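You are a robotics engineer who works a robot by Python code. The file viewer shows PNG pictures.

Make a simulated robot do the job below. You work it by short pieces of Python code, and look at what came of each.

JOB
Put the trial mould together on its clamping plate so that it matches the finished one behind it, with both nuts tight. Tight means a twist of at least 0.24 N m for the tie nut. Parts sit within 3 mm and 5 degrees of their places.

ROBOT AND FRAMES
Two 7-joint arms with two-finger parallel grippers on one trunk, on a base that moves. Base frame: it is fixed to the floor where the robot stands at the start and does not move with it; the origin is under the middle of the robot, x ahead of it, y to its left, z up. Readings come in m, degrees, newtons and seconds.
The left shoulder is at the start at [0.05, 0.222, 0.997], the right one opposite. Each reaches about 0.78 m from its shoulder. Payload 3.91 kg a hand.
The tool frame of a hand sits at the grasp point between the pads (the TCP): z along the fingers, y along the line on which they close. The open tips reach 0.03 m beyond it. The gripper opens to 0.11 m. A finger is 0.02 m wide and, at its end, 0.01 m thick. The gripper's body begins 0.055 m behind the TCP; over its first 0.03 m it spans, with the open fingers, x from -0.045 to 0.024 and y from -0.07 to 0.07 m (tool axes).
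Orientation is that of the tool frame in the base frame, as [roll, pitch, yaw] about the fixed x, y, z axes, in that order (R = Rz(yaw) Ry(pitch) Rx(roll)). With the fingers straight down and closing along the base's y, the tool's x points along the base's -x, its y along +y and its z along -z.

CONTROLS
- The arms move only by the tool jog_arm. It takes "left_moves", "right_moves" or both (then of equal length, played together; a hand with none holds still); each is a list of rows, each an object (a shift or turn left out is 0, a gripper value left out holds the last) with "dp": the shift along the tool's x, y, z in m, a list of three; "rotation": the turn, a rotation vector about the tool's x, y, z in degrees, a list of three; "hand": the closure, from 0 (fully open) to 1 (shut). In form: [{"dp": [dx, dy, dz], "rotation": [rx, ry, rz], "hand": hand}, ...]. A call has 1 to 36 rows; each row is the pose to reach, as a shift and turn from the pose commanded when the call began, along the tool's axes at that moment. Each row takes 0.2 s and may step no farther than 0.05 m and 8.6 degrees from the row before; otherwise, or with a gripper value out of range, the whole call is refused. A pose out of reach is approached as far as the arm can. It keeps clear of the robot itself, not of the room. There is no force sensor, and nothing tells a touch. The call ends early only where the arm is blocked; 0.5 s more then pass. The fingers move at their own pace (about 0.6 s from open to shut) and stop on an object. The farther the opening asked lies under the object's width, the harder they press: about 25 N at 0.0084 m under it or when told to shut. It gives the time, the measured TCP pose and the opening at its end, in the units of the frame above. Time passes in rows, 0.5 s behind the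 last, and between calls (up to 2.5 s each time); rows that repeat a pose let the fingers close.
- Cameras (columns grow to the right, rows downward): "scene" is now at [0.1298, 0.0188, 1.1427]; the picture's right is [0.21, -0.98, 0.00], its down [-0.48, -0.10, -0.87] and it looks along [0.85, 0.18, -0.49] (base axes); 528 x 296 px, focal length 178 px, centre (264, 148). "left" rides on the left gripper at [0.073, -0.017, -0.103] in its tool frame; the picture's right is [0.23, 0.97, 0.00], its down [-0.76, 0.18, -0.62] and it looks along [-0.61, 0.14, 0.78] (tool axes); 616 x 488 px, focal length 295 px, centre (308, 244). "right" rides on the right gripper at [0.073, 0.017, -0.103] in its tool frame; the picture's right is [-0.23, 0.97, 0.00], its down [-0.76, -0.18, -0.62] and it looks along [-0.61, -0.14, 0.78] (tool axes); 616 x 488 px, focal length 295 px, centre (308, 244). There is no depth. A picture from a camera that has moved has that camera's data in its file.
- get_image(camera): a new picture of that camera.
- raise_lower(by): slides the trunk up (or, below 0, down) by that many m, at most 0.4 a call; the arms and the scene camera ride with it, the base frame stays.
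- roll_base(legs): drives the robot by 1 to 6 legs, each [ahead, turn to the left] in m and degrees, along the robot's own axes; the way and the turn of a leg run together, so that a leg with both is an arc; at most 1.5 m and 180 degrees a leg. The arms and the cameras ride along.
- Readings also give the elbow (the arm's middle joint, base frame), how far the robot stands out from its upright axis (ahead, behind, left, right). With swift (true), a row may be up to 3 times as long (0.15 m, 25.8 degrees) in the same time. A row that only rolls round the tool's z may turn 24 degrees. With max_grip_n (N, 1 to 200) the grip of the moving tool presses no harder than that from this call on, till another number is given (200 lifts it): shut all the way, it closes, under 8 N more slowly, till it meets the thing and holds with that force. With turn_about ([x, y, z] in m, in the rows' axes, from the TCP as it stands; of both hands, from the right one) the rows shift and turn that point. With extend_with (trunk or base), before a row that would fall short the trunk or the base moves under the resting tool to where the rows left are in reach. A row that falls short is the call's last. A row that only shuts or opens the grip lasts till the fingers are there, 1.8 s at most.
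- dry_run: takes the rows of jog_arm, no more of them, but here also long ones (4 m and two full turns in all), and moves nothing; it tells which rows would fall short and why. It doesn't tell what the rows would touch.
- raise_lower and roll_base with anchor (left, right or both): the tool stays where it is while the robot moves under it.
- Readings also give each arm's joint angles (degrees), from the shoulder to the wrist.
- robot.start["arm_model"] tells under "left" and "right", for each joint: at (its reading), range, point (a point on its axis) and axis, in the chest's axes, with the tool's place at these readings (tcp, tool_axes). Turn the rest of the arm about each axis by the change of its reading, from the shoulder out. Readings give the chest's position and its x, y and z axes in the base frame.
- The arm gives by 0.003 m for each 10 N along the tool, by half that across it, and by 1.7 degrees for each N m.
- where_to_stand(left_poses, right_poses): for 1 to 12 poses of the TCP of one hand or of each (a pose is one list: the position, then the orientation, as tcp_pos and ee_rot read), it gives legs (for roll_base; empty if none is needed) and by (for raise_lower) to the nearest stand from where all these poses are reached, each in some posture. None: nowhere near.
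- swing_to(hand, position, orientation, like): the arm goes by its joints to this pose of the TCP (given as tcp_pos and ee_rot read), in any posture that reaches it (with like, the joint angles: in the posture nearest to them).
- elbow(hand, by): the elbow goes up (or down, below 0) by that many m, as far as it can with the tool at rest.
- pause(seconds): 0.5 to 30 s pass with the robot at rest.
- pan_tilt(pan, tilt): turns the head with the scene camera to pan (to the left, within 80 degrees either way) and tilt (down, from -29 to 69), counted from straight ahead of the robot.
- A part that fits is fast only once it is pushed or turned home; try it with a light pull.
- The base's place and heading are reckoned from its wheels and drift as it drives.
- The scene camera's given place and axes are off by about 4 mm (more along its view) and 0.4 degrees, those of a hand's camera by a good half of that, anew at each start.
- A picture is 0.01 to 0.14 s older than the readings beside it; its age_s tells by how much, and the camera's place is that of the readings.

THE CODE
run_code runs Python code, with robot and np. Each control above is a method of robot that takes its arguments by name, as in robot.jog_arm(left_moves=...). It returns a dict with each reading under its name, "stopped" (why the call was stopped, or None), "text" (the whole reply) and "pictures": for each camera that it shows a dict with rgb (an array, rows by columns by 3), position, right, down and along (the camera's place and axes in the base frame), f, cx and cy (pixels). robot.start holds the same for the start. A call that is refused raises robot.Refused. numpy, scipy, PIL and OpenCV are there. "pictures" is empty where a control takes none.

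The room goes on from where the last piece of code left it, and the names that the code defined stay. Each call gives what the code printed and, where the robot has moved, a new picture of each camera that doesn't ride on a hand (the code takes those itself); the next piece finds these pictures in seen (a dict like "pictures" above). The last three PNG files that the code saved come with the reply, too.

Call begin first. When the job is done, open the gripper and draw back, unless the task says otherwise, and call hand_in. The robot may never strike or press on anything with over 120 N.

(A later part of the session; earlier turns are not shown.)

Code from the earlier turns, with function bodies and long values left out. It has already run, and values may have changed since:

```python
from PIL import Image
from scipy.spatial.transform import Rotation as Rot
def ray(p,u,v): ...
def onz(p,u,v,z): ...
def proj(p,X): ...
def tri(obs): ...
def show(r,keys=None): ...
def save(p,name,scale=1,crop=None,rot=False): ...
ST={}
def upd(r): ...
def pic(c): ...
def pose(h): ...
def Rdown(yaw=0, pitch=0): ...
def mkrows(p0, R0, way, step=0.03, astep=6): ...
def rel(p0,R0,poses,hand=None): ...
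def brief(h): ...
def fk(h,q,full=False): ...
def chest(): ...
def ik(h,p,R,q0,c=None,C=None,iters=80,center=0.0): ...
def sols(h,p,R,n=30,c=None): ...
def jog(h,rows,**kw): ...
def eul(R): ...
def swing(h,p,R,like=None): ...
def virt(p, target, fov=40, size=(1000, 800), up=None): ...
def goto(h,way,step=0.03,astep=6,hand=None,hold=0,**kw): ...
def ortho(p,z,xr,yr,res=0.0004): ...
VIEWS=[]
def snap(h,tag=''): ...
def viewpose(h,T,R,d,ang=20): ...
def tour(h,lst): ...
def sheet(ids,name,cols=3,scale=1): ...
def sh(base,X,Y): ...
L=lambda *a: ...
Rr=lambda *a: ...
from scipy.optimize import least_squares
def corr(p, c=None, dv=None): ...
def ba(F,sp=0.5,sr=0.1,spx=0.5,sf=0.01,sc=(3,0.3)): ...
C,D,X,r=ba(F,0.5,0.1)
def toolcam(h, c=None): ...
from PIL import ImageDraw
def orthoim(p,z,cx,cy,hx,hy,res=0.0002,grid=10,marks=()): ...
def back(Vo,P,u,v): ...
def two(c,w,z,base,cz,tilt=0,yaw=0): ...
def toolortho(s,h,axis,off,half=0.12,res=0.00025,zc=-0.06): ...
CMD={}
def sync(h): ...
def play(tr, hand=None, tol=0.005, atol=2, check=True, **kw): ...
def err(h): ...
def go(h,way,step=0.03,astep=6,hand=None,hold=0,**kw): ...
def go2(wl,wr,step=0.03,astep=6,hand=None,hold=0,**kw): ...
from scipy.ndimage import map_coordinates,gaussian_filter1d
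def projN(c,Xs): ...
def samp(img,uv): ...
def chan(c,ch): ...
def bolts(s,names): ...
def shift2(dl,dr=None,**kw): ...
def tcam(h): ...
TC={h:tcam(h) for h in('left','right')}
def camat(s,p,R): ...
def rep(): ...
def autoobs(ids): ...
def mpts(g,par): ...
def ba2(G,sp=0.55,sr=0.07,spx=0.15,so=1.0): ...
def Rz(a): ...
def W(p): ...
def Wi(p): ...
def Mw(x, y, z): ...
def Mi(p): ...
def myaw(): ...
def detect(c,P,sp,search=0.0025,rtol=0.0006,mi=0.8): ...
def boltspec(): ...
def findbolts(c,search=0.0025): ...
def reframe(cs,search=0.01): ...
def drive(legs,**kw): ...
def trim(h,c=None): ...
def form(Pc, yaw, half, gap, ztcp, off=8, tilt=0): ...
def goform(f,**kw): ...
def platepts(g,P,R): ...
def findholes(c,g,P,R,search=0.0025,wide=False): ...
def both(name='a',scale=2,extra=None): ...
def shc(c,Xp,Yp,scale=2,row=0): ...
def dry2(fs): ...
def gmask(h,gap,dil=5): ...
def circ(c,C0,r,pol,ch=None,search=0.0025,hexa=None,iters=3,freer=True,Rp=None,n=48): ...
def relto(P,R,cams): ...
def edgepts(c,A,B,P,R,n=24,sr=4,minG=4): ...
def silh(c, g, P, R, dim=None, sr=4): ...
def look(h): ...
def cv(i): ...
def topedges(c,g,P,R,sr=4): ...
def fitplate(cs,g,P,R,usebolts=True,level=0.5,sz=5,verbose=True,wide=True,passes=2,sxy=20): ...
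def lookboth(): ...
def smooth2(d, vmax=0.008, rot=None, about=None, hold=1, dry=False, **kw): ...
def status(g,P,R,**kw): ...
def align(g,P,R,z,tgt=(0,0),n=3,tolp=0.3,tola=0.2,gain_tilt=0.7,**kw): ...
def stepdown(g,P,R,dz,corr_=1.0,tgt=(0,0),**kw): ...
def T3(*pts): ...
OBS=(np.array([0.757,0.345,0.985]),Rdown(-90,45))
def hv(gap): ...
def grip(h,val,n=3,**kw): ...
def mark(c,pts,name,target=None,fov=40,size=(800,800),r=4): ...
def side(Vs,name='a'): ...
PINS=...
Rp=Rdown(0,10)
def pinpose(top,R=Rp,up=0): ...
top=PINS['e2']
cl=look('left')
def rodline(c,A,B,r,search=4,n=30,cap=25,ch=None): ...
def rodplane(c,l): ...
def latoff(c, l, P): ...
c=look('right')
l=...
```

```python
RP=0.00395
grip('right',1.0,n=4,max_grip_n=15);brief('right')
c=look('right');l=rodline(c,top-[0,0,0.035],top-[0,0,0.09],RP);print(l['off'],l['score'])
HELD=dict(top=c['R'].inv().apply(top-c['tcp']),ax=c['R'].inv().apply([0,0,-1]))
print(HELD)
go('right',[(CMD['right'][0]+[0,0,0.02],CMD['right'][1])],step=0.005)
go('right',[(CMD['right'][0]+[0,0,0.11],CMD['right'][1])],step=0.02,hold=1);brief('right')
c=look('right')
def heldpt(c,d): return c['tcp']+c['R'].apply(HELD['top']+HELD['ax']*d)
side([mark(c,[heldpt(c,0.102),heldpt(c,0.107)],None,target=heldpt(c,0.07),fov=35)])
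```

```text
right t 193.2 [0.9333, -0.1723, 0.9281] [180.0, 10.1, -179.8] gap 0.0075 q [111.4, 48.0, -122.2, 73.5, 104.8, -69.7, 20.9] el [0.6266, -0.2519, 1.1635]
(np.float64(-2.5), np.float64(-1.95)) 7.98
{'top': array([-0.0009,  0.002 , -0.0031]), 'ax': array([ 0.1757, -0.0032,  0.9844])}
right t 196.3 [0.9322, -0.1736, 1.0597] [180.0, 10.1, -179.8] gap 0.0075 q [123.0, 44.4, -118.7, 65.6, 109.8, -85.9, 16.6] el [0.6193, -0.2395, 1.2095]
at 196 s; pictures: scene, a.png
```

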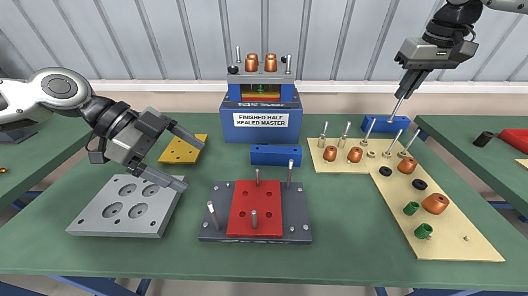

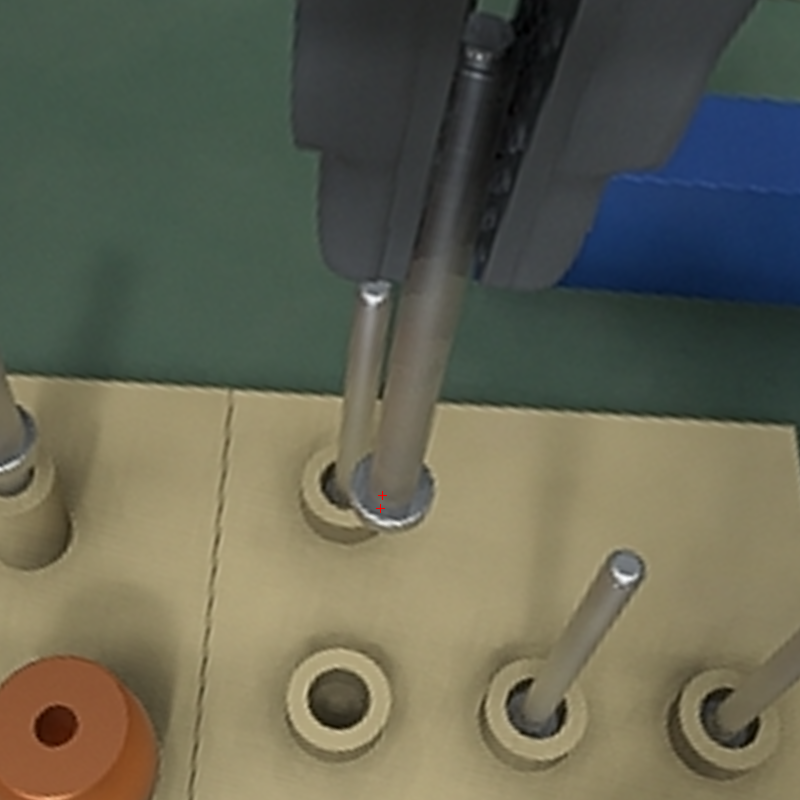

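```python
def localize(c,g,P,R,skip=(),verbose=True,bolts_=False,sp=1.5,edges=True):
    q=c;x0=np.zeros(6);pts=platepts(g,P,R)
    for ps in range(2):
        hs={k:v for k,v in findholes(q,g,P,R,wide=ps==0).items() if k not in skip};b=findbolts(q) if bolts_ else {}
        e=sum(topedges(q,g,P,R,sr=5 if ps==0 else 2.5).values(),[]) if edges else [];e=[np.array([w[i] for w in e]) for i in range(3)] if e else None
        def res(dv):
            w=corr(c,np.zeros(7),dv);out=[]
            for k,uv in hs.items(): out+=list((proj(w,pts[k])-uv)/0.15)
            for k,uv in b.items(): out+=list((proj(w,W(X[k]))-uv)/0.2)
            if e is not None: out+=list(((projN(w,P+R.apply(e[0]))-e[2])*e[1]).sum(1)/0.7)
            return np.r_[out,dv/np.array([sp]*3+[0.06]*3)]
        r=least_squares(res,x0,loss='cauchy',f_scale=1.5) if ps else least_squares(res,x0,loss='soft_l1',f_scale=1.5);x0=r.x
        q=corr(c,np.zeros(7),x0);q['R']=Rot.from_rotvec(np.radians(x0[3:]))*c['R'];q['tcp']=q['position']-q['R'].apply(TC[c['hand']][0])
    if verbose: print('  loc',c['hand'],np.round(x0,2),{k:np.round(proj(q,pts[k])-uv,2).tolist() for k,uv in hs.items()},list(b),0 if e is None else len(e[0]),'cost',round(r.cost,1))
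    return q
def axis2(pl,z):
    (n1,o1),(n2,o2)=pl;A=np.array([n1[:2],n2[:2]]);b=np.array([n1@o1-n1[2]*z,n2@o2-n2[2]*z]);return np.r_[np.linalg.solve(A,b),z]
RED=(Mw(0.05,0.2,851.3),Rz(myaw()+0.06))
def redhole(k): return platepts('r',*RED)[k]
def measure_pin(skip=(),verbose=True,name='a'):
    cr=localize(look('right'),'r',*RED,skip=skip,verbose=verbose);cl=localize(look('left'),'r',*RED,skip=skip,verbose=verbose)
    A,B=heldpt(cr,0.036),heldpt(cr,0.096);bot=heldpt(cr,0.107);pl=[]
    for c in(cr,cl):
        l=rodline(c,A,B,RP);pl.append(rodplane(c,l))
        if verbose: print('  rod',c['hand'],l['off'],l['score'],l['n'])
    b=axis2(pl,bot[2]);t=axis2(pl,heldpt(cr,0)[2]);ax=(b-t)/np.linalg.norm(b-t)
    if name: side([mark(c,[b,b-ax*0.005,t],None,target=b+[0,0,0.015],fov=f_,size=(800,900)) for c,f_ in((cr,30),(cl,22))],name)
    return b,ax,cr,cl
HELD['top'][1]=0;HELD['ax'][1]=0
def hand_for(bot,R=None):
    R=R or CMD['right'][1];return np.array(bot)-R.apply(HELD['top']+HELD['ax']*0.107),R
T=redhole('rBR')
go('right',[hand_for([T[0],T[1],0.957])],step=0.025);trim('right')
go('right',[hand_for(T+[0,0,0.022])],step=0.015,hold=1)
b,ax,cr,cl=measure_pin();print((b-T)*1000,np.degrees(ax[:2]))
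```

```text
Traceback (most recent call last):
  File "code51", line 6, in localize
    e=sum(topedges(q,g,P,R,sr=5 if ps==0 else 2.5).values(),[]) if edges else [];e=[np.array([w[i] for w in e]) for i in range(3)] if e else None
          ~~~~~~~~^^^^^^^^^^^^^^^^^^^^^^^^^^^^^^^^
  File "code37", line 9, in topedges
    return {k:v for k,v in silh(c,g,P,R,sr=sr).items() if k[1]=='t'}
                           ~~~~^^^^^^^^^^^^^^^
  File "code36", line 22, in silh
    out[nm+('b' if vis else 't')]=edgepts(c,(*A,z),(*B,z),P,R,sr=sr)
                                  ~~~~~~~^^^^^^^^^^^^^^^^^^^^^^^^^^^
  File "code36", line 7, in edgepts
    s=np.linspace(-sr,sr,8*sr+1);S=uv[:,None]+s[None,:,None]*nn
TypeError: 'float' object cannot be interpreted as an integer
at 202 s; pictures: scene
```

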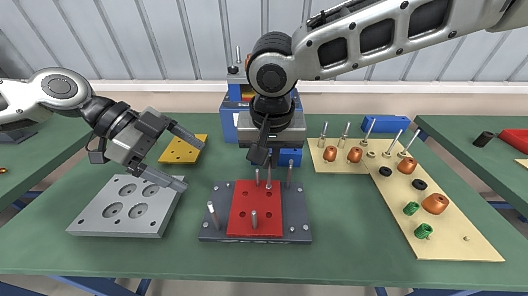

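```python
_edgepts=edgepts
def edgepts(c,A,B,P,R,n=24,sr=4,minG=4): return _edgepts(c,A,B,P,R,n,int(np.ceil(sr)),minG)
b,ax,cr,cl=measure_pin();print((b-T)*1000,np.degrees(ax[:2]))
```

```text
loc right [-0.08 -1.88 -0.37 -0.    0.01 -0.01] {'rBL': [-0.05, 0.06], 'rBR': [0.02, -0.03]} [] 52 cost 1.3
  loc left [ 1.91 -0.93  0.14  0.01 -0.01 -0.03] {'rFL': [0.08, 0.01], 'rBL': [0.04, 0.12], 'rFR': [0.04, -0.04], 'rBR': [-0.04, -0.02]} [] 70 cost 21.8
  rod right (np.float64(0.65), np.float64(0.65)) 6.12 25
  rod left (np.float64(1.05), np.float64(1.1)) 7.6 30
[ 3.3829  0.553  21.5295] [-0.0063  0.5282]
at 202 s; pictures: a.png
```

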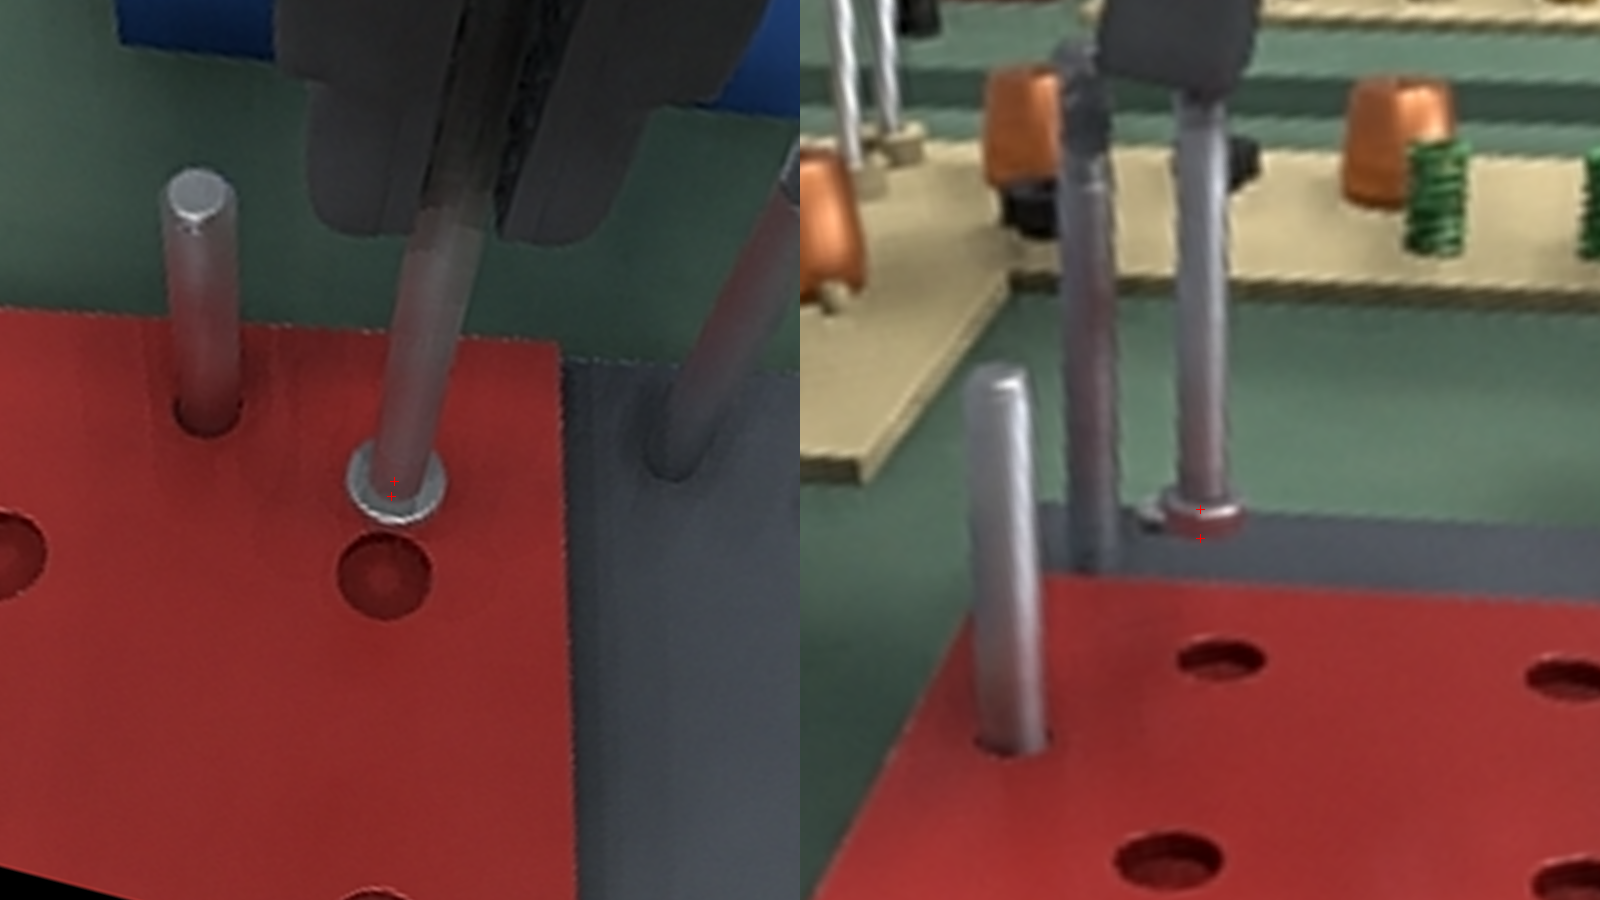

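```python
for dz in(0.005,0.006,0.007,0.008,0.009,0.010):
    Cc,r,rms,inl=circ(cr,b-ax*dz,0.007,1,ch=[-0.5,0.75,0.75],search=0.0015);print(dz,np.round((Cc-(b-ax*dz))*1000,2),round(r*1000,2),round(rms,2),inl)
```

```text
0.005 [ 0.77 -0.24  0.  ] 7.12 0.1 0.7916666666666666
0.006 [ 0.28 -0.15  0.  ] 7.08 0.1 0.7916666666666666
0.007 [-0.21 -0.05  0.  ] 7.05 0.1 0.7916666666666666
0.008 [-0.71  0.04  0.  ] 7.01 0.1 0.7916666666666666
0.009 [-1.2   0.13  0.  ] 6.97 0.1 0.7916666666666666
0.01 [-1.7   0.22  0.  ] 6.93 0.1 0.7916666666666666
at 202 s; pictures: none, as the robot has not moved
```

```python
LP=0.1045
def hand_for(bot,R=None):
    R=R or CMD['right'][1];return np.array(bot)-R.apply(HELD['top']+HELD['ax']*LP),R
def measure_pin(skip=(),verbose=False,name='a',update=True):
    cr=localize(look('right'),'r',*RED,skip=skip,verbose=verbose);cl=localize(look('left'),'r',*RED,skip=skip,verbose=verbose)
    A,B=heldpt(cr,0.036),heldpt(cr,0.094);bot=heldpt(cr,LP);pl=[];info=[]
    for c in(cr,cl):
        l=rodline(c,A,B,RP);pl.append(rodplane(c,l));info.append((float(l['off'][0]),float(l['off'][1]),float(l['score'])))
    b=axis2(pl,bot[2]);t=axis2(pl,heldpt(cr,0)[2]);ax=(b-t)/np.linalg.norm(b-t)
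    Cc,r,rms,inl=circ(cr,b-ax*0.004,0.007,1,ch=[-0.5,0.75,0.75],search=0.0015)
    print('  rods',info,'head',np.round((Cc-(b-ax*0.004))*1000,2)[:2],round(r*1000,2),round(inl,2),'model',np.round((bot-b)*1000,2)[:2])
    if update: HELD['top']=cr['R'].inv().apply(t-cr['tcp']);HELD['ax']=cr['R'].inv().apply(ax)
    if name: side([mark(c,[b,b-ax*0.004,t],None,target=b+[0,0,0.015],fov=f_,size=(800,900)) for c,f_ in((cr,30),(cl,22))],name)
    return b,ax,cr,cl
def nudge(h,d,rot=(0,0,0),about=None,step=0.004,hold=1,**kw):
    p,R=CMD[h];Q=Rot.from_rotvec(np.radians(rot));c=p if about is None else np.array(about)
    return go(h,[(c+Q.apply(p-c)+np.array(d),Q*R)],step=step,hold=hold,**kw)
def tiltfix(ax): return np.degrees(np.cross(ax,[0,0,-1.]))
def servo_pin(k,h,n=5,tol=0.2):
    T=redhole(k)
    for i in range(n):
        b,ax,cr,cl=measure_pin(skip=(k,) if (heldpt(look('right'),LP)-T)[2]<0.015 else ())
        e=(b-T)*1000;print('pin',np.round(e,2),'tilt',np.round(np.degrees(ax[:2]),2))
        if np.linalg.norm(e[:2])<tol and abs(e[2]-h*1000)<1 and np.degrees(np.linalg.norm(ax[:2]))<0.4: break
        if i==n-1: break
        rot=tiltfix(ax) if np.degrees(np.linalg.norm(ax[:2]))>0.3 else np.zeros(3)
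        d=T+[0,0,h]-b
        if abs(d[2])<0.0007: d[2]=0
        nudge('right',d,rot,about=b)
    return b,ax
b,ax=servo_pin('rBR',0.0025)
```

```text
rods [(0.65, 0.65, 5.98), (1.1, 1.15, 7.69)] head [-0.02 -0.09] 7.06 0.79 model [-1.21 -0.22]
pin [ 3.44  0.52 24.05] tilt [-0.    0.53]
  rods [(-0.05, -0.15, 5.45), (-0.15, 0.3, 7.46)] head [-0.42  0.1 ] 7.06 0.77 model [-0.42  0.19]
pin [ 0.73 -0.97  2.84] tilt [ 0.7  -0.17]
  rods [(-0.0, -0.0, 5.23), (-0.1, 0.15, 7.4)] head [-0.58  0.13] 7.06 0.79 model [-0.21  0.04]
pin [ 0.42 -0.94  2.48] tilt [-0.1  -0.14]
  rods [(-0.0, -0.0, 5.7), (0.15, -0.3, 7.69)] head [-0.22  0.05] 7.05 0.79 model [ 0.41 -0.07]
pin [-0.89  0.23  2.24] tilt [-0.44 -0.07]
  rods [(-0.0, -0.0, 5.41), (-0.0, 0.2, 7.58)] head [-0.46  0.1 ] 7.06 0.79 model [-0.26  0.05]
pin [0.39 0.17 3.08] tilt [ 0.36 -0.25]
at 205 s; pictures: scene, a.png
```

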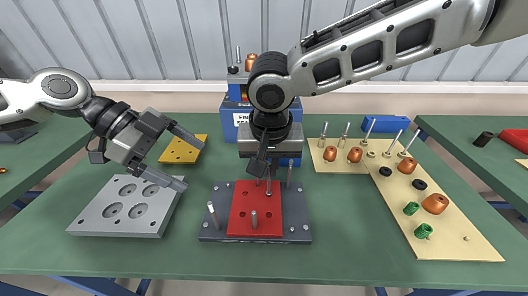

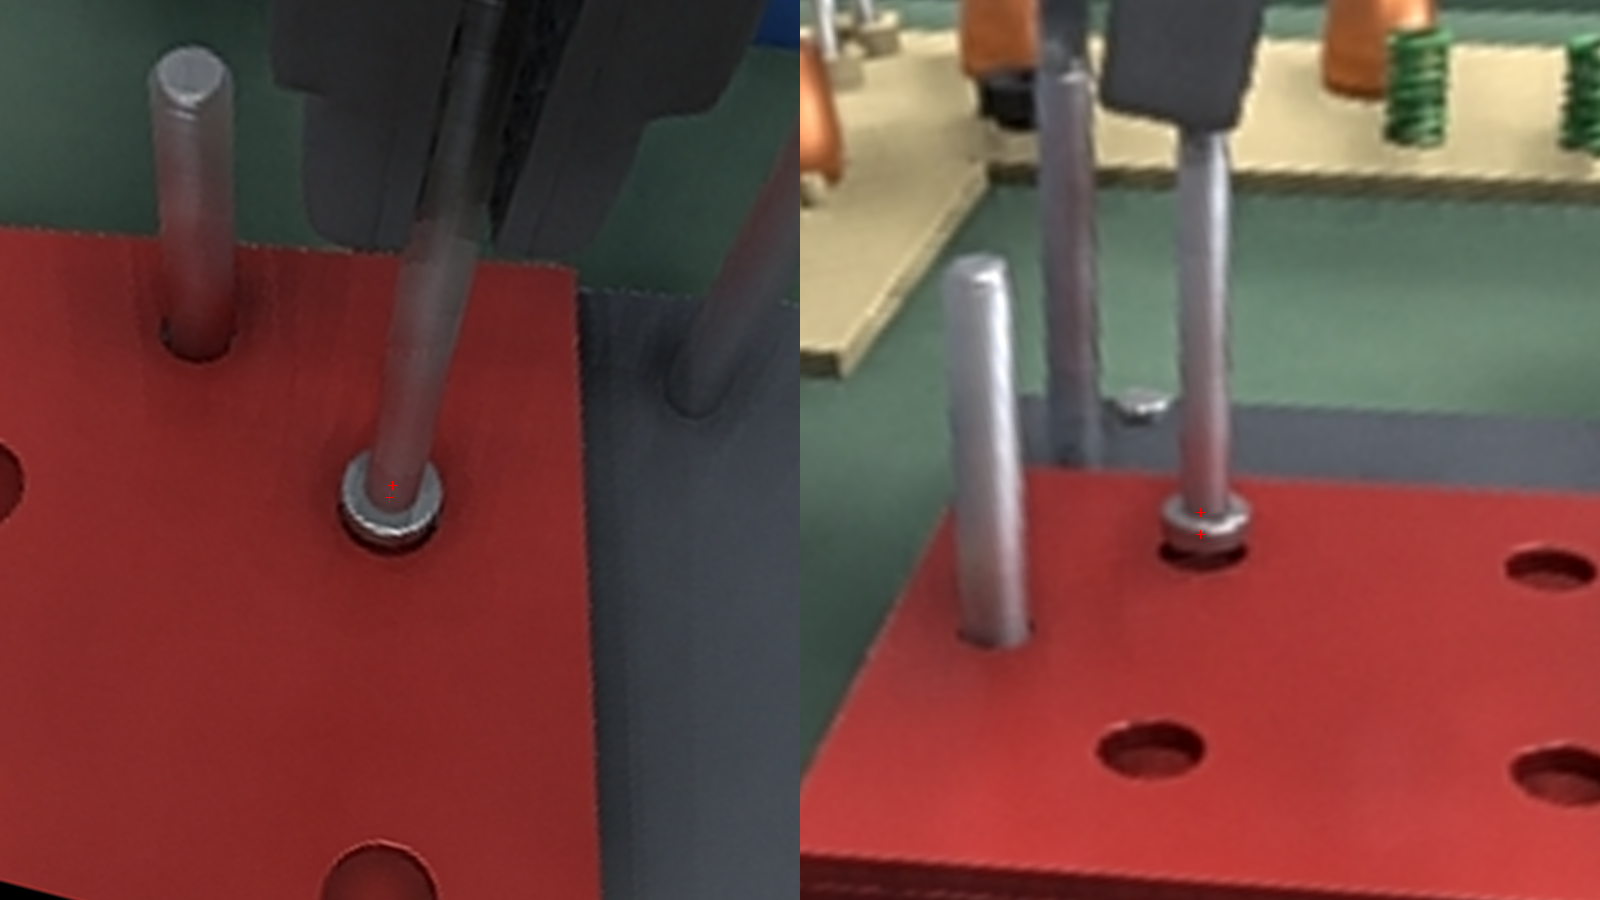

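```python
def headpos(k,skip=()):
    cr=localize(look('right'),'r',*RED,skip=(k,)+tuple(skip),verbose=False);VIEWS.pop()
    Cc,r,rms,inl=circ(cr,heldpt(cr,LP-0.004),0.007,1,ch=[-0.5,0.75,0.75],search=0.0018)
    e=(Cc-[0,0,0.004]-redhole(k))*1000
    print('head',np.round(e,2),'r',round(r*1000,2),round(inl,2),'vs model',np.round((Cc-heldpt(cr,LP-0.004))*1000,2)[:2],'err',err('right')[0])
    return e,cr
e,cr=headpos('rBR')
for dz in(2,2,2):
    nudge('right',np.r_[-e[:2]*0.7,-dz]/1000);e,cr=headpos('rBR')
cl=localize(look('left'),'r',*RED,skip=('rBR',),verbose=False);T=redhole('rBR')
side([mark(c,[T],None,target=T+[0,0,0.015],fov=f_,size=(800,900)) for c,f_ in((cr,30),(cl,22))])
```

```text
head [-0.11  0.29  3.09] r 7.06 0.77 vs model [-0.47  0.1 ] err [2.  0.5 0.6]
head [-0.03  0.28  0.14] r 7.06 0.77 vs model [-0.48  0.09] err [ 1.8 -1.   0. ]
head [ 0.09  0.23 -1.73] r 7.06 0.77 vs model [-0.49  0.08] err [ 1.9  2.2 -1.1]
head [ 0.06  0.24 -3.4 ] r 7.04 0.77 vs model [-0.49  0.09] err [1.7 0.3 0.3]
at 207 s; pictures: scene, a.png
```

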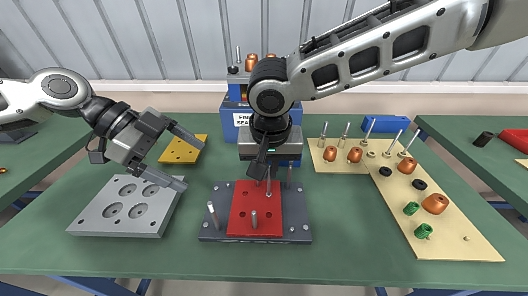

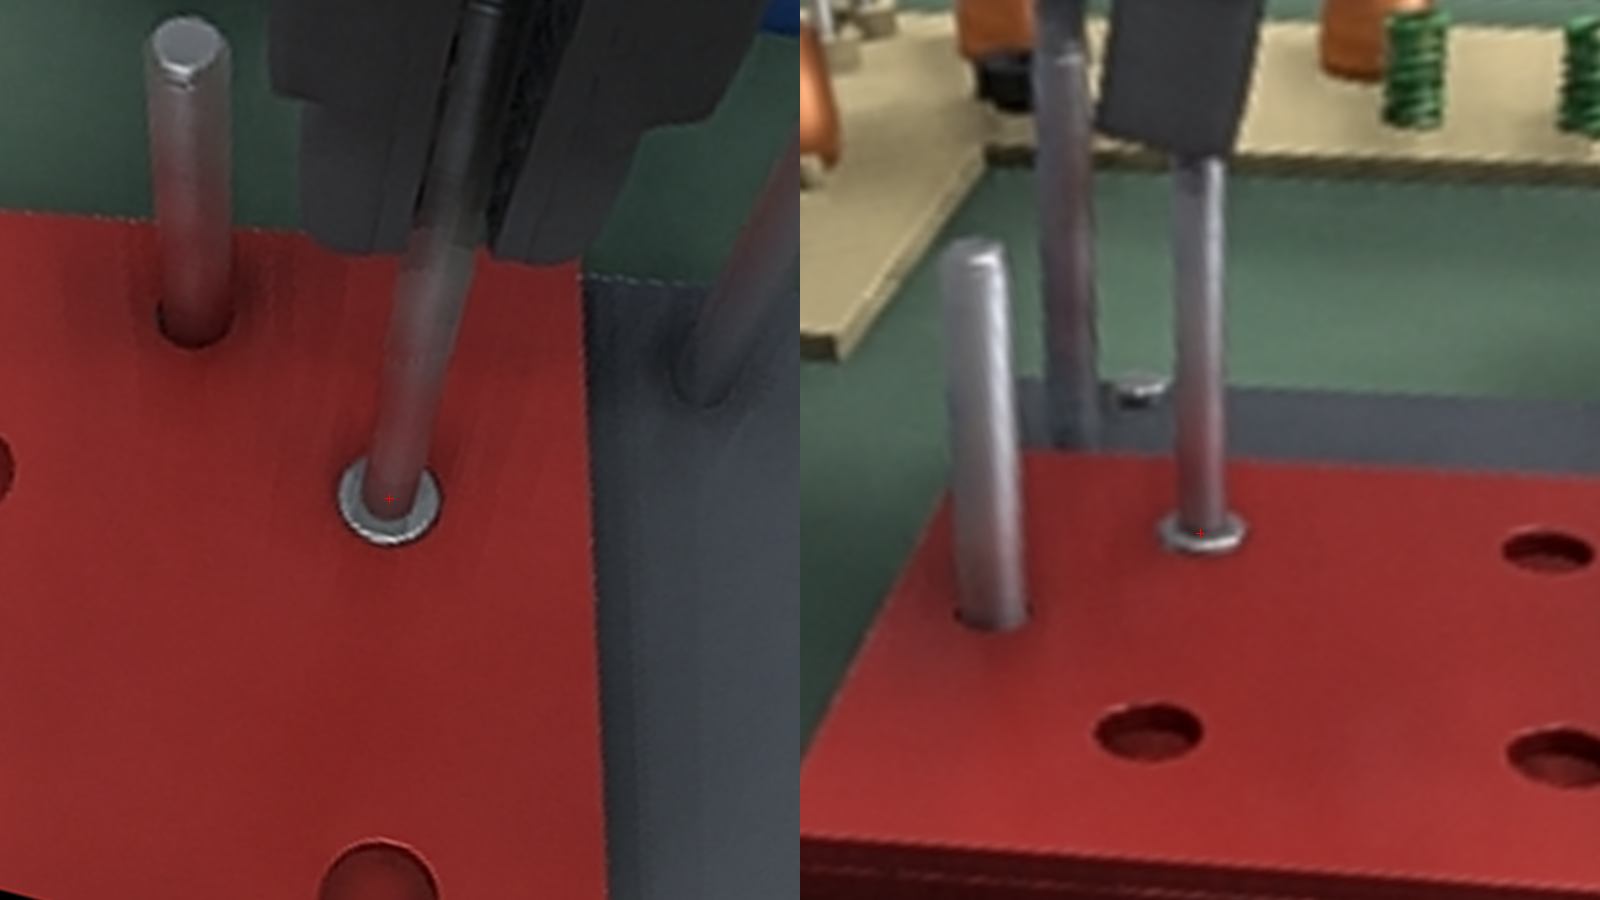

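```python
nudge('right',[0,0,-0.001]);e,cr=headpos('rBR')
nudge('right',[0,0,-0.0007]);e,cr=headpos('rBR')
grip('right',hv(0.011),n=3);grip('right',hv(0.03),n=3)
nudge('right',[0,0,0.045],step=0.01)
def checkpins(ks,name='a'):
    cr=localize(look('right'),'r',*RED,skip=ks,verbose=False);cl=localize(look('left'),'r',*RED,skip=ks,verbose=False)
    for k in ks:
        T=redhole(k);ls=[rodline(c,T+[0,0,0.008],T+[0,0,0.093],RP) for c in(cr,cl)]
        if None in ls: print(k,'hidden');continue
        pl=[rodplane(c,l) for c,l in zip((cr,cl),ls)]
        print(k,'foot',np.round((axis2(pl,T[2])-T)[:2]*1000,2),'top',np.round((axis2(pl,T[2]+0.1)-T)[:2]*1000,2),[(l['n'],float(l['score'])) for l in ls])
    side([mark(c,[redhole(k)+[0,0,z] for k in ks for z in(0,0.1)],None,target=Mw(0,0,895),fov=f_,size=(800,900)) for c,f_ in((cr,50),(cl,32))],name)
checkpins(['rBR'])
```

```text
head [ 0.15  0.27 -4.57] r 7.05 0.79 vs model [-0.33  0.08] err [ 1.3  0.2 -0.8]
head [ 0.13 -0.42 -4.77] r 7.02 0.79 vs model [-0.32  0.13] err [ 2.2 -0.6 -0.1]
rBR foot [ 0.18 -0.45] top [-0.2  -0.33] [(30, 5.9), (30, 7.79)]
at 211 s; pictures: scene, a.png
```

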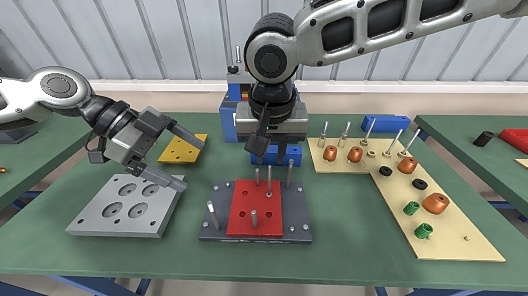

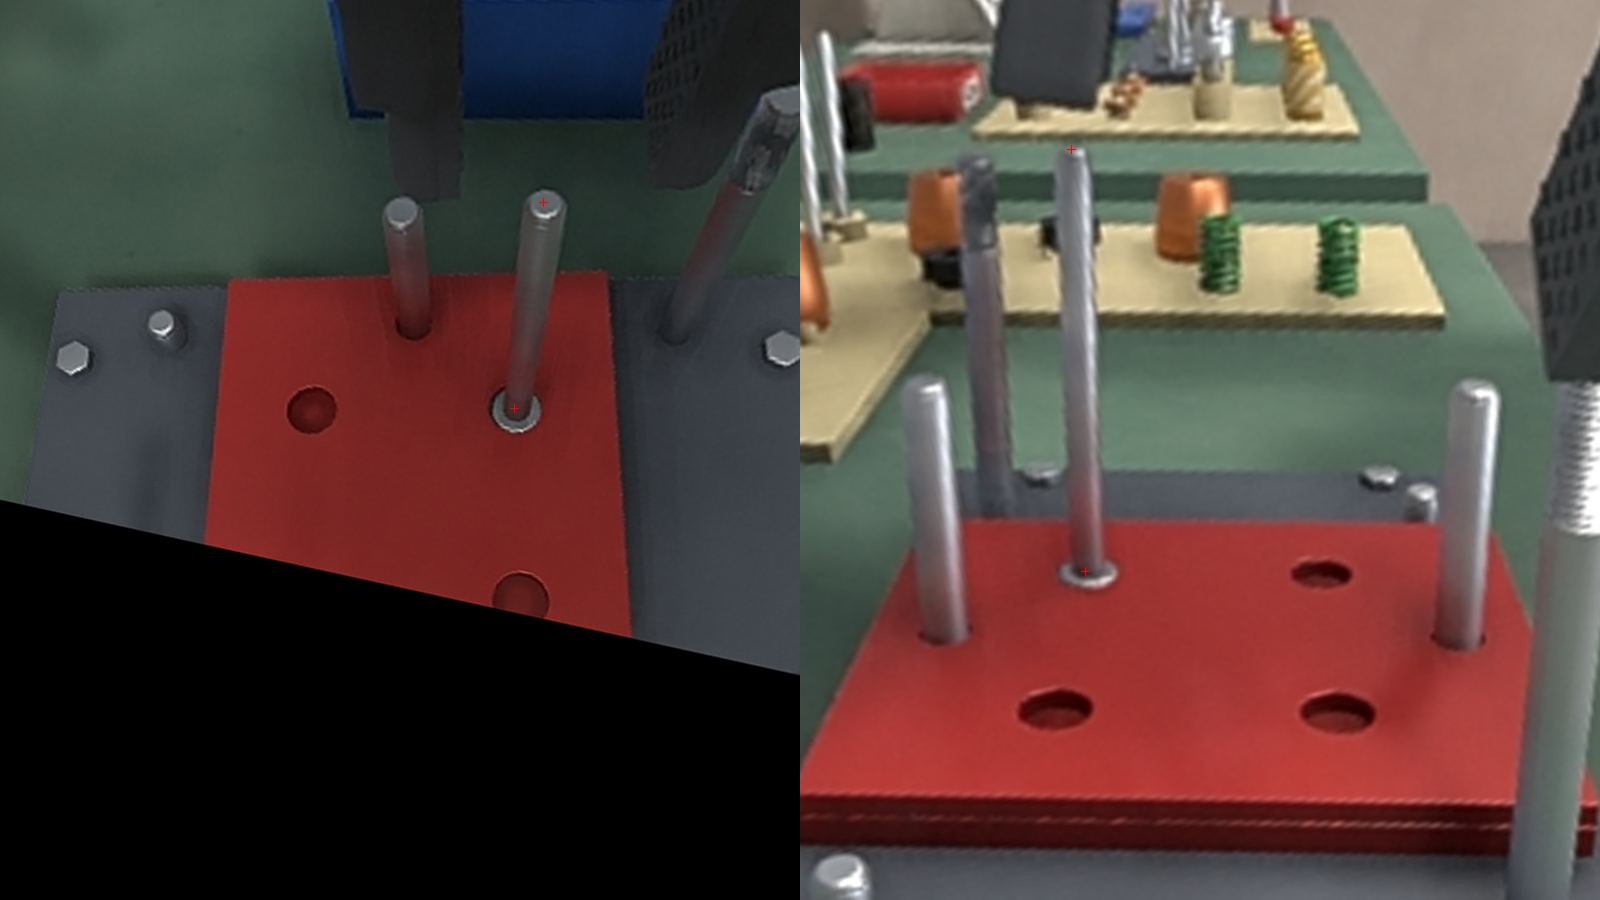

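```python
def pick_pin(top,name='a'):
    top=np.array(top);p=CMD['right'][0]
    go('right',[([p[0],p[1],1.01],Rp),(pinpose(top,up=0.08),Rp)],hand=hv(0.03),step=0.035,hold=1);trim('right')
    go('right',[(pinpose(top,up=0.04),Rp)],step=0.015,hold=1);c=look('right')
    l=rodline(c,top-[0,0,0.005],top-[0,0,0.085],RP,search=6);lo=latoff(c,l,top-[0,0,0.02]);print('above',l['off'],l['score'],lo*1000)
    if l['score']<6 or np.linalg.norm(lo)>0.004: mark(c,[top],name);raise RuntimeError('pin not where expected')
    go('right',[(pinpose(top),Rp)],step=0.012,hold=1)
    for i in range(3):
        c=look('right');l=rodline(c,top-[0,0,0.005],top-[0,0,0.085],RP,search=6);lo=latoff(c,l,top-[0,0,0.02])
        t=c['R'].inv().apply(top-[0,0,0.017]+lo-c['tcp']);print('pin in tool',t*1000,l['score'])
        if l['score']<6 or abs(t[1])>0.005: mark(c,[top],name);raise RuntimeError('pin not where expected')
        if abs(t[1])<0.0005 or i==2: break
        nudge('right',c['R'].apply([0,t[1],0]))
    mark(c,[top,top-[0,0,0.096]],name,target=top-[0,0,0.03],fov=45,size=(600,600))
    grip('right',1.0,n=4,max_grip_n=15);print('gap',ST['right_finger_gap'])
    if not 0.006<ST['right_finger_gap']<0.009: raise RuntimeError('bad grip')
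    c=look('right');tcp=(c['tcp']+pose('right')[0])/2
    HELD.update(top=c['R'].inv().apply(top-tcp),ax=c['R'].inv().apply([0,0,-1]));HELD['top'][1]=0;HELD['ax'][1]=0
    nudge('right',[0,0,0.02],step=0.005,hold=0);nudge('right',[0,0,0.115],step=0.025)
def bring_pin(k,skip=()):
    T=redhole(k)
    go('right',[hand_for([T[0],T[1],0.963],Rp)],step=0.03,hold=1);trim('right')
    go('right',[hand_for(T+[0,0,0.02],Rp)],step=0.015,hold=1)
    hs=[]
    for i in range(2):
        b,ax,cr,cl=measure_pin(skip=skip,name='b');hs.append((HELD['top'].copy(),HELD['ax'].copy()));print('pin',np.round((b-T)*1000,2),'tilt',np.round(np.degrees(ax[:2]),2))
        if i==0: nudge('right',T+[0,0,0.012]-b,tiltfix(ax),about=b)
    HELD['top']=np.mean([h[0] for h in hs],0);HELD['ax']=np.mean([h[1] for h in hs],0)
pick_pin(PINS['e3']);bring_pin('rFR',skip=('rBR',))
```

```text
above (np.float64(1.15), np.float64(0.85)) 8.75 [0.1085 0.6169 0.    ]
pin in tool [-1.1209  1.1    14.5556] 8.08
pin in tool [-0.7021 -0.2507 14.5342] 8.23
gap 0.0073
  rods [(-0.15, -0.2, 6.3), (-1.8, -1.75, 7.6)] head [0.01 0.05] 7.01 0.77 model [ 1.73 -0.15]
pin [-1.49 -1.04 19.5 ] tilt [-0.04 -0.17]
  rods [(-0.0, 0.05, 6.29), (-0.35, 0.45, 8.02)] head [-0.51  0.11] 7.01 0.79 model [-0.58  0.06]
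pin [-0.31  0.6  13.07] tilt [0.68 0.37]
at 228 s; pictures: scene, a.png, b.png
```

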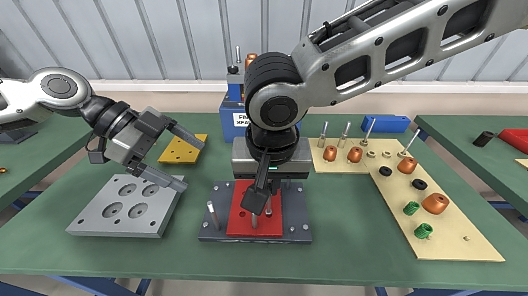

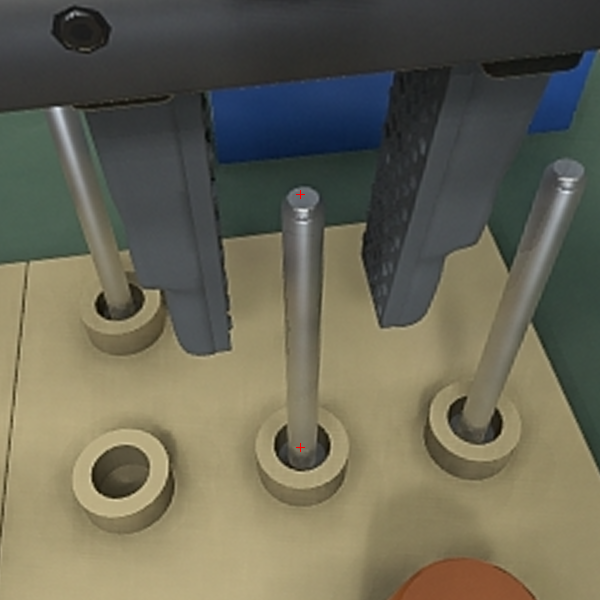

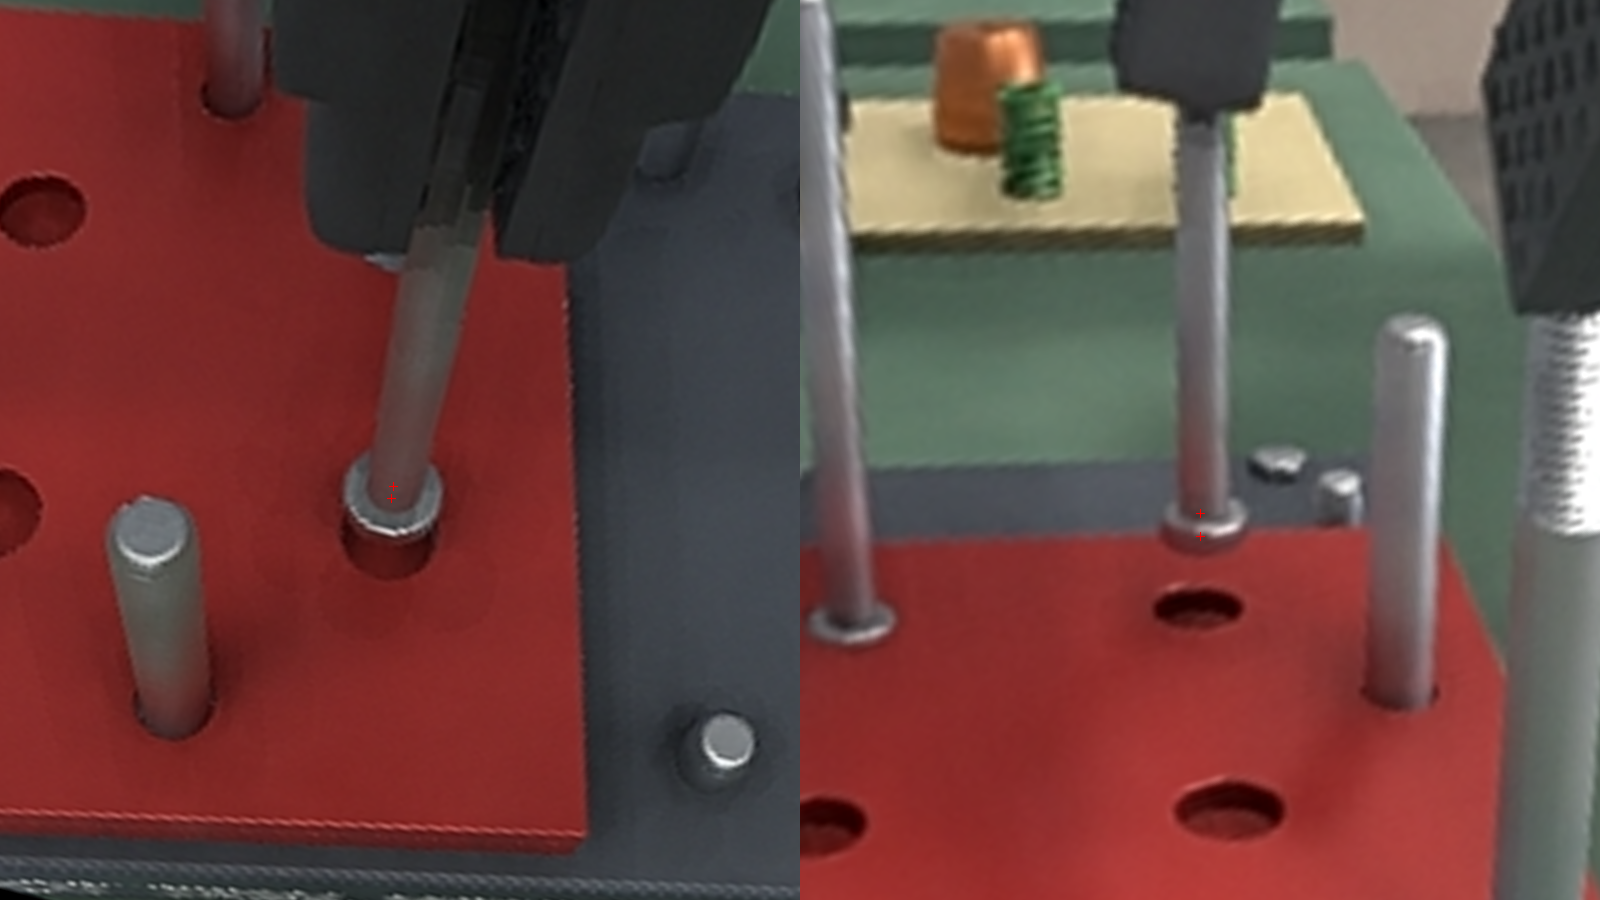

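```python
def seat_pin(k,skip=()):
    e,cr=headpos(k,skip)
    for i in range(6):
        if np.linalg.norm(e[:2])<0.25 and abs(e[2]-1.8)<1: break
        nudge('right',np.r_[-e[:2]*0.85,(1.8-e[2]) if abs(e[2]-1.8)>0.6 else 0]/1000);e,cr=headpos(k,skip)
    else:
        if np.linalg.norm(e[:2])>0.45: raise RuntimeError('no centring')
    for zt in(-1.0,-3.2,-4.7):
        z0=e[2];nudge('right',np.r_[-e[:2]*0.7,zt-e[2]]/1000);e,cr=headpos(k,skip)
        if zt<-2 and e[2]>-1.2: raise RuntimeError('hangs')
    for i in range(4):
        if np.linalg.norm(e[:2])<0.3 and e[2]<-4.0: break
        nudge('right',np.r_[-e[:2]*0.8,(-4.5-e[2])]/1000);e,cr=headpos(k,skip)
    if e[2]>-3.5: raise RuntimeError('not down')
    grip('right',hv(0.011),n=3);grip('right',hv(0.026),n=3)
    nudge('right',[0,0,0.045],step=0.01)
seat_pin('rFR',skip=('rBR',));checkpins(['rBR','rFR'])
```

```text
head [-0.86  0.69 13.07] r 7.02 0.79 vs model [-0.25  0.08] err [-1.1 -0.   1.1]
head [0.01 0.85 2.77] r 7.01 0.77 vs model [-0.25  0.08] err [-0.6 -0.4  1.7]
head [-0.03 -0.19  1.44] r 7.02 0.77 vs model [-0.24  0.08] err [-0.9  2.   1. ]
head [-0.02 -0.07 -0.71] r 7.0 0.77 vs model [-0.27  0.08] err [-1.2  0.9  1.1]
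head [-0.18 -0.14 -2.93] r 6.97 0.77 vs model [-0.28  0.08] err [-1.4  0.1  0.2]
head [-0.11 -0.15 -4.21] r 6.98 0.79 vs model [-0.27  0.03] err [-1.4 -0.1  2.1]
rBR foot [ 0.3  -0.54] top [-0.11 -0.25] [(9, 6.1), (30, 7.58)]
rFR foot [-0.17  0.2 ] top [ 0.26 -0.15] [(30, 6.51), (30, 8.11)]
at 234 s; pictures: scene, a.png
```

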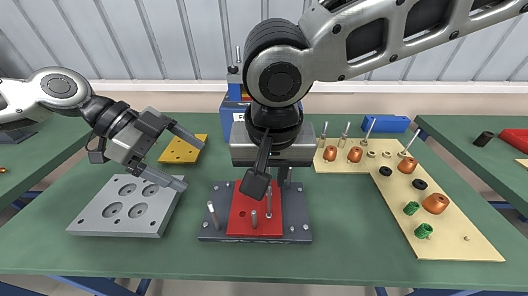

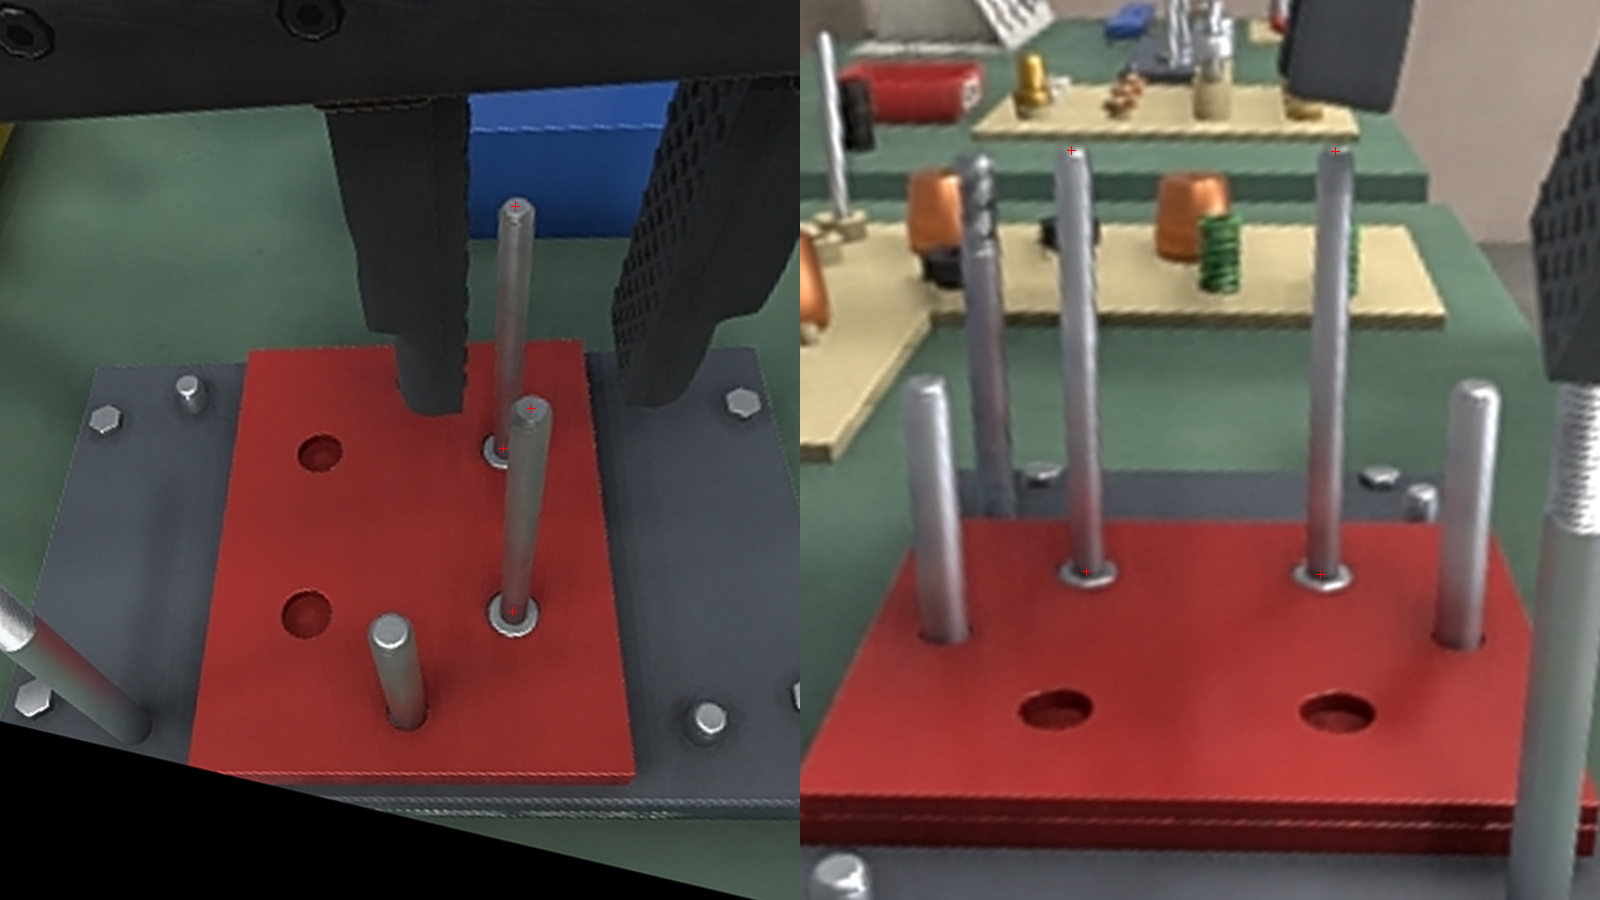

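```python
go('left',[(OBS[0]+[-0.04,0.005,0.005],OBS[1])])
pick_pin(PINS['e4']);bring_pin('rBL',skip=('rBR','rFR'))
```

```text
above (np.float64(0.3), np.float64(0.4)) 8.94 [0.0313 0.183  0.    ]
pin in tool [-0.7982 -0.8896 16.1621] 8.53
pin in tool [-1.2808  0.2687 14.5232] 8.51
gap 0.0069
  rods [(-0.15, -0.25, 6.37), (-1.65, -1.45, 7.76)] head [-0.08  0.09] 7.0 0.79 model [ 1.33 -0.05]
pin [ 0.04 -1.43 18.51] tilt [ 0.19 -0.09]
  rods [(0.1, -0.0, 6.18), (-0.05, -0.2, 7.58)] head [0.15 0.07] 7.02 0.79 model [ 0.22 -0.02]
pin [ 0.88 -0.14 12.39] tilt [ 0.01 -0.04]
at 253 s; pictures: scene, a.png, b.png
```

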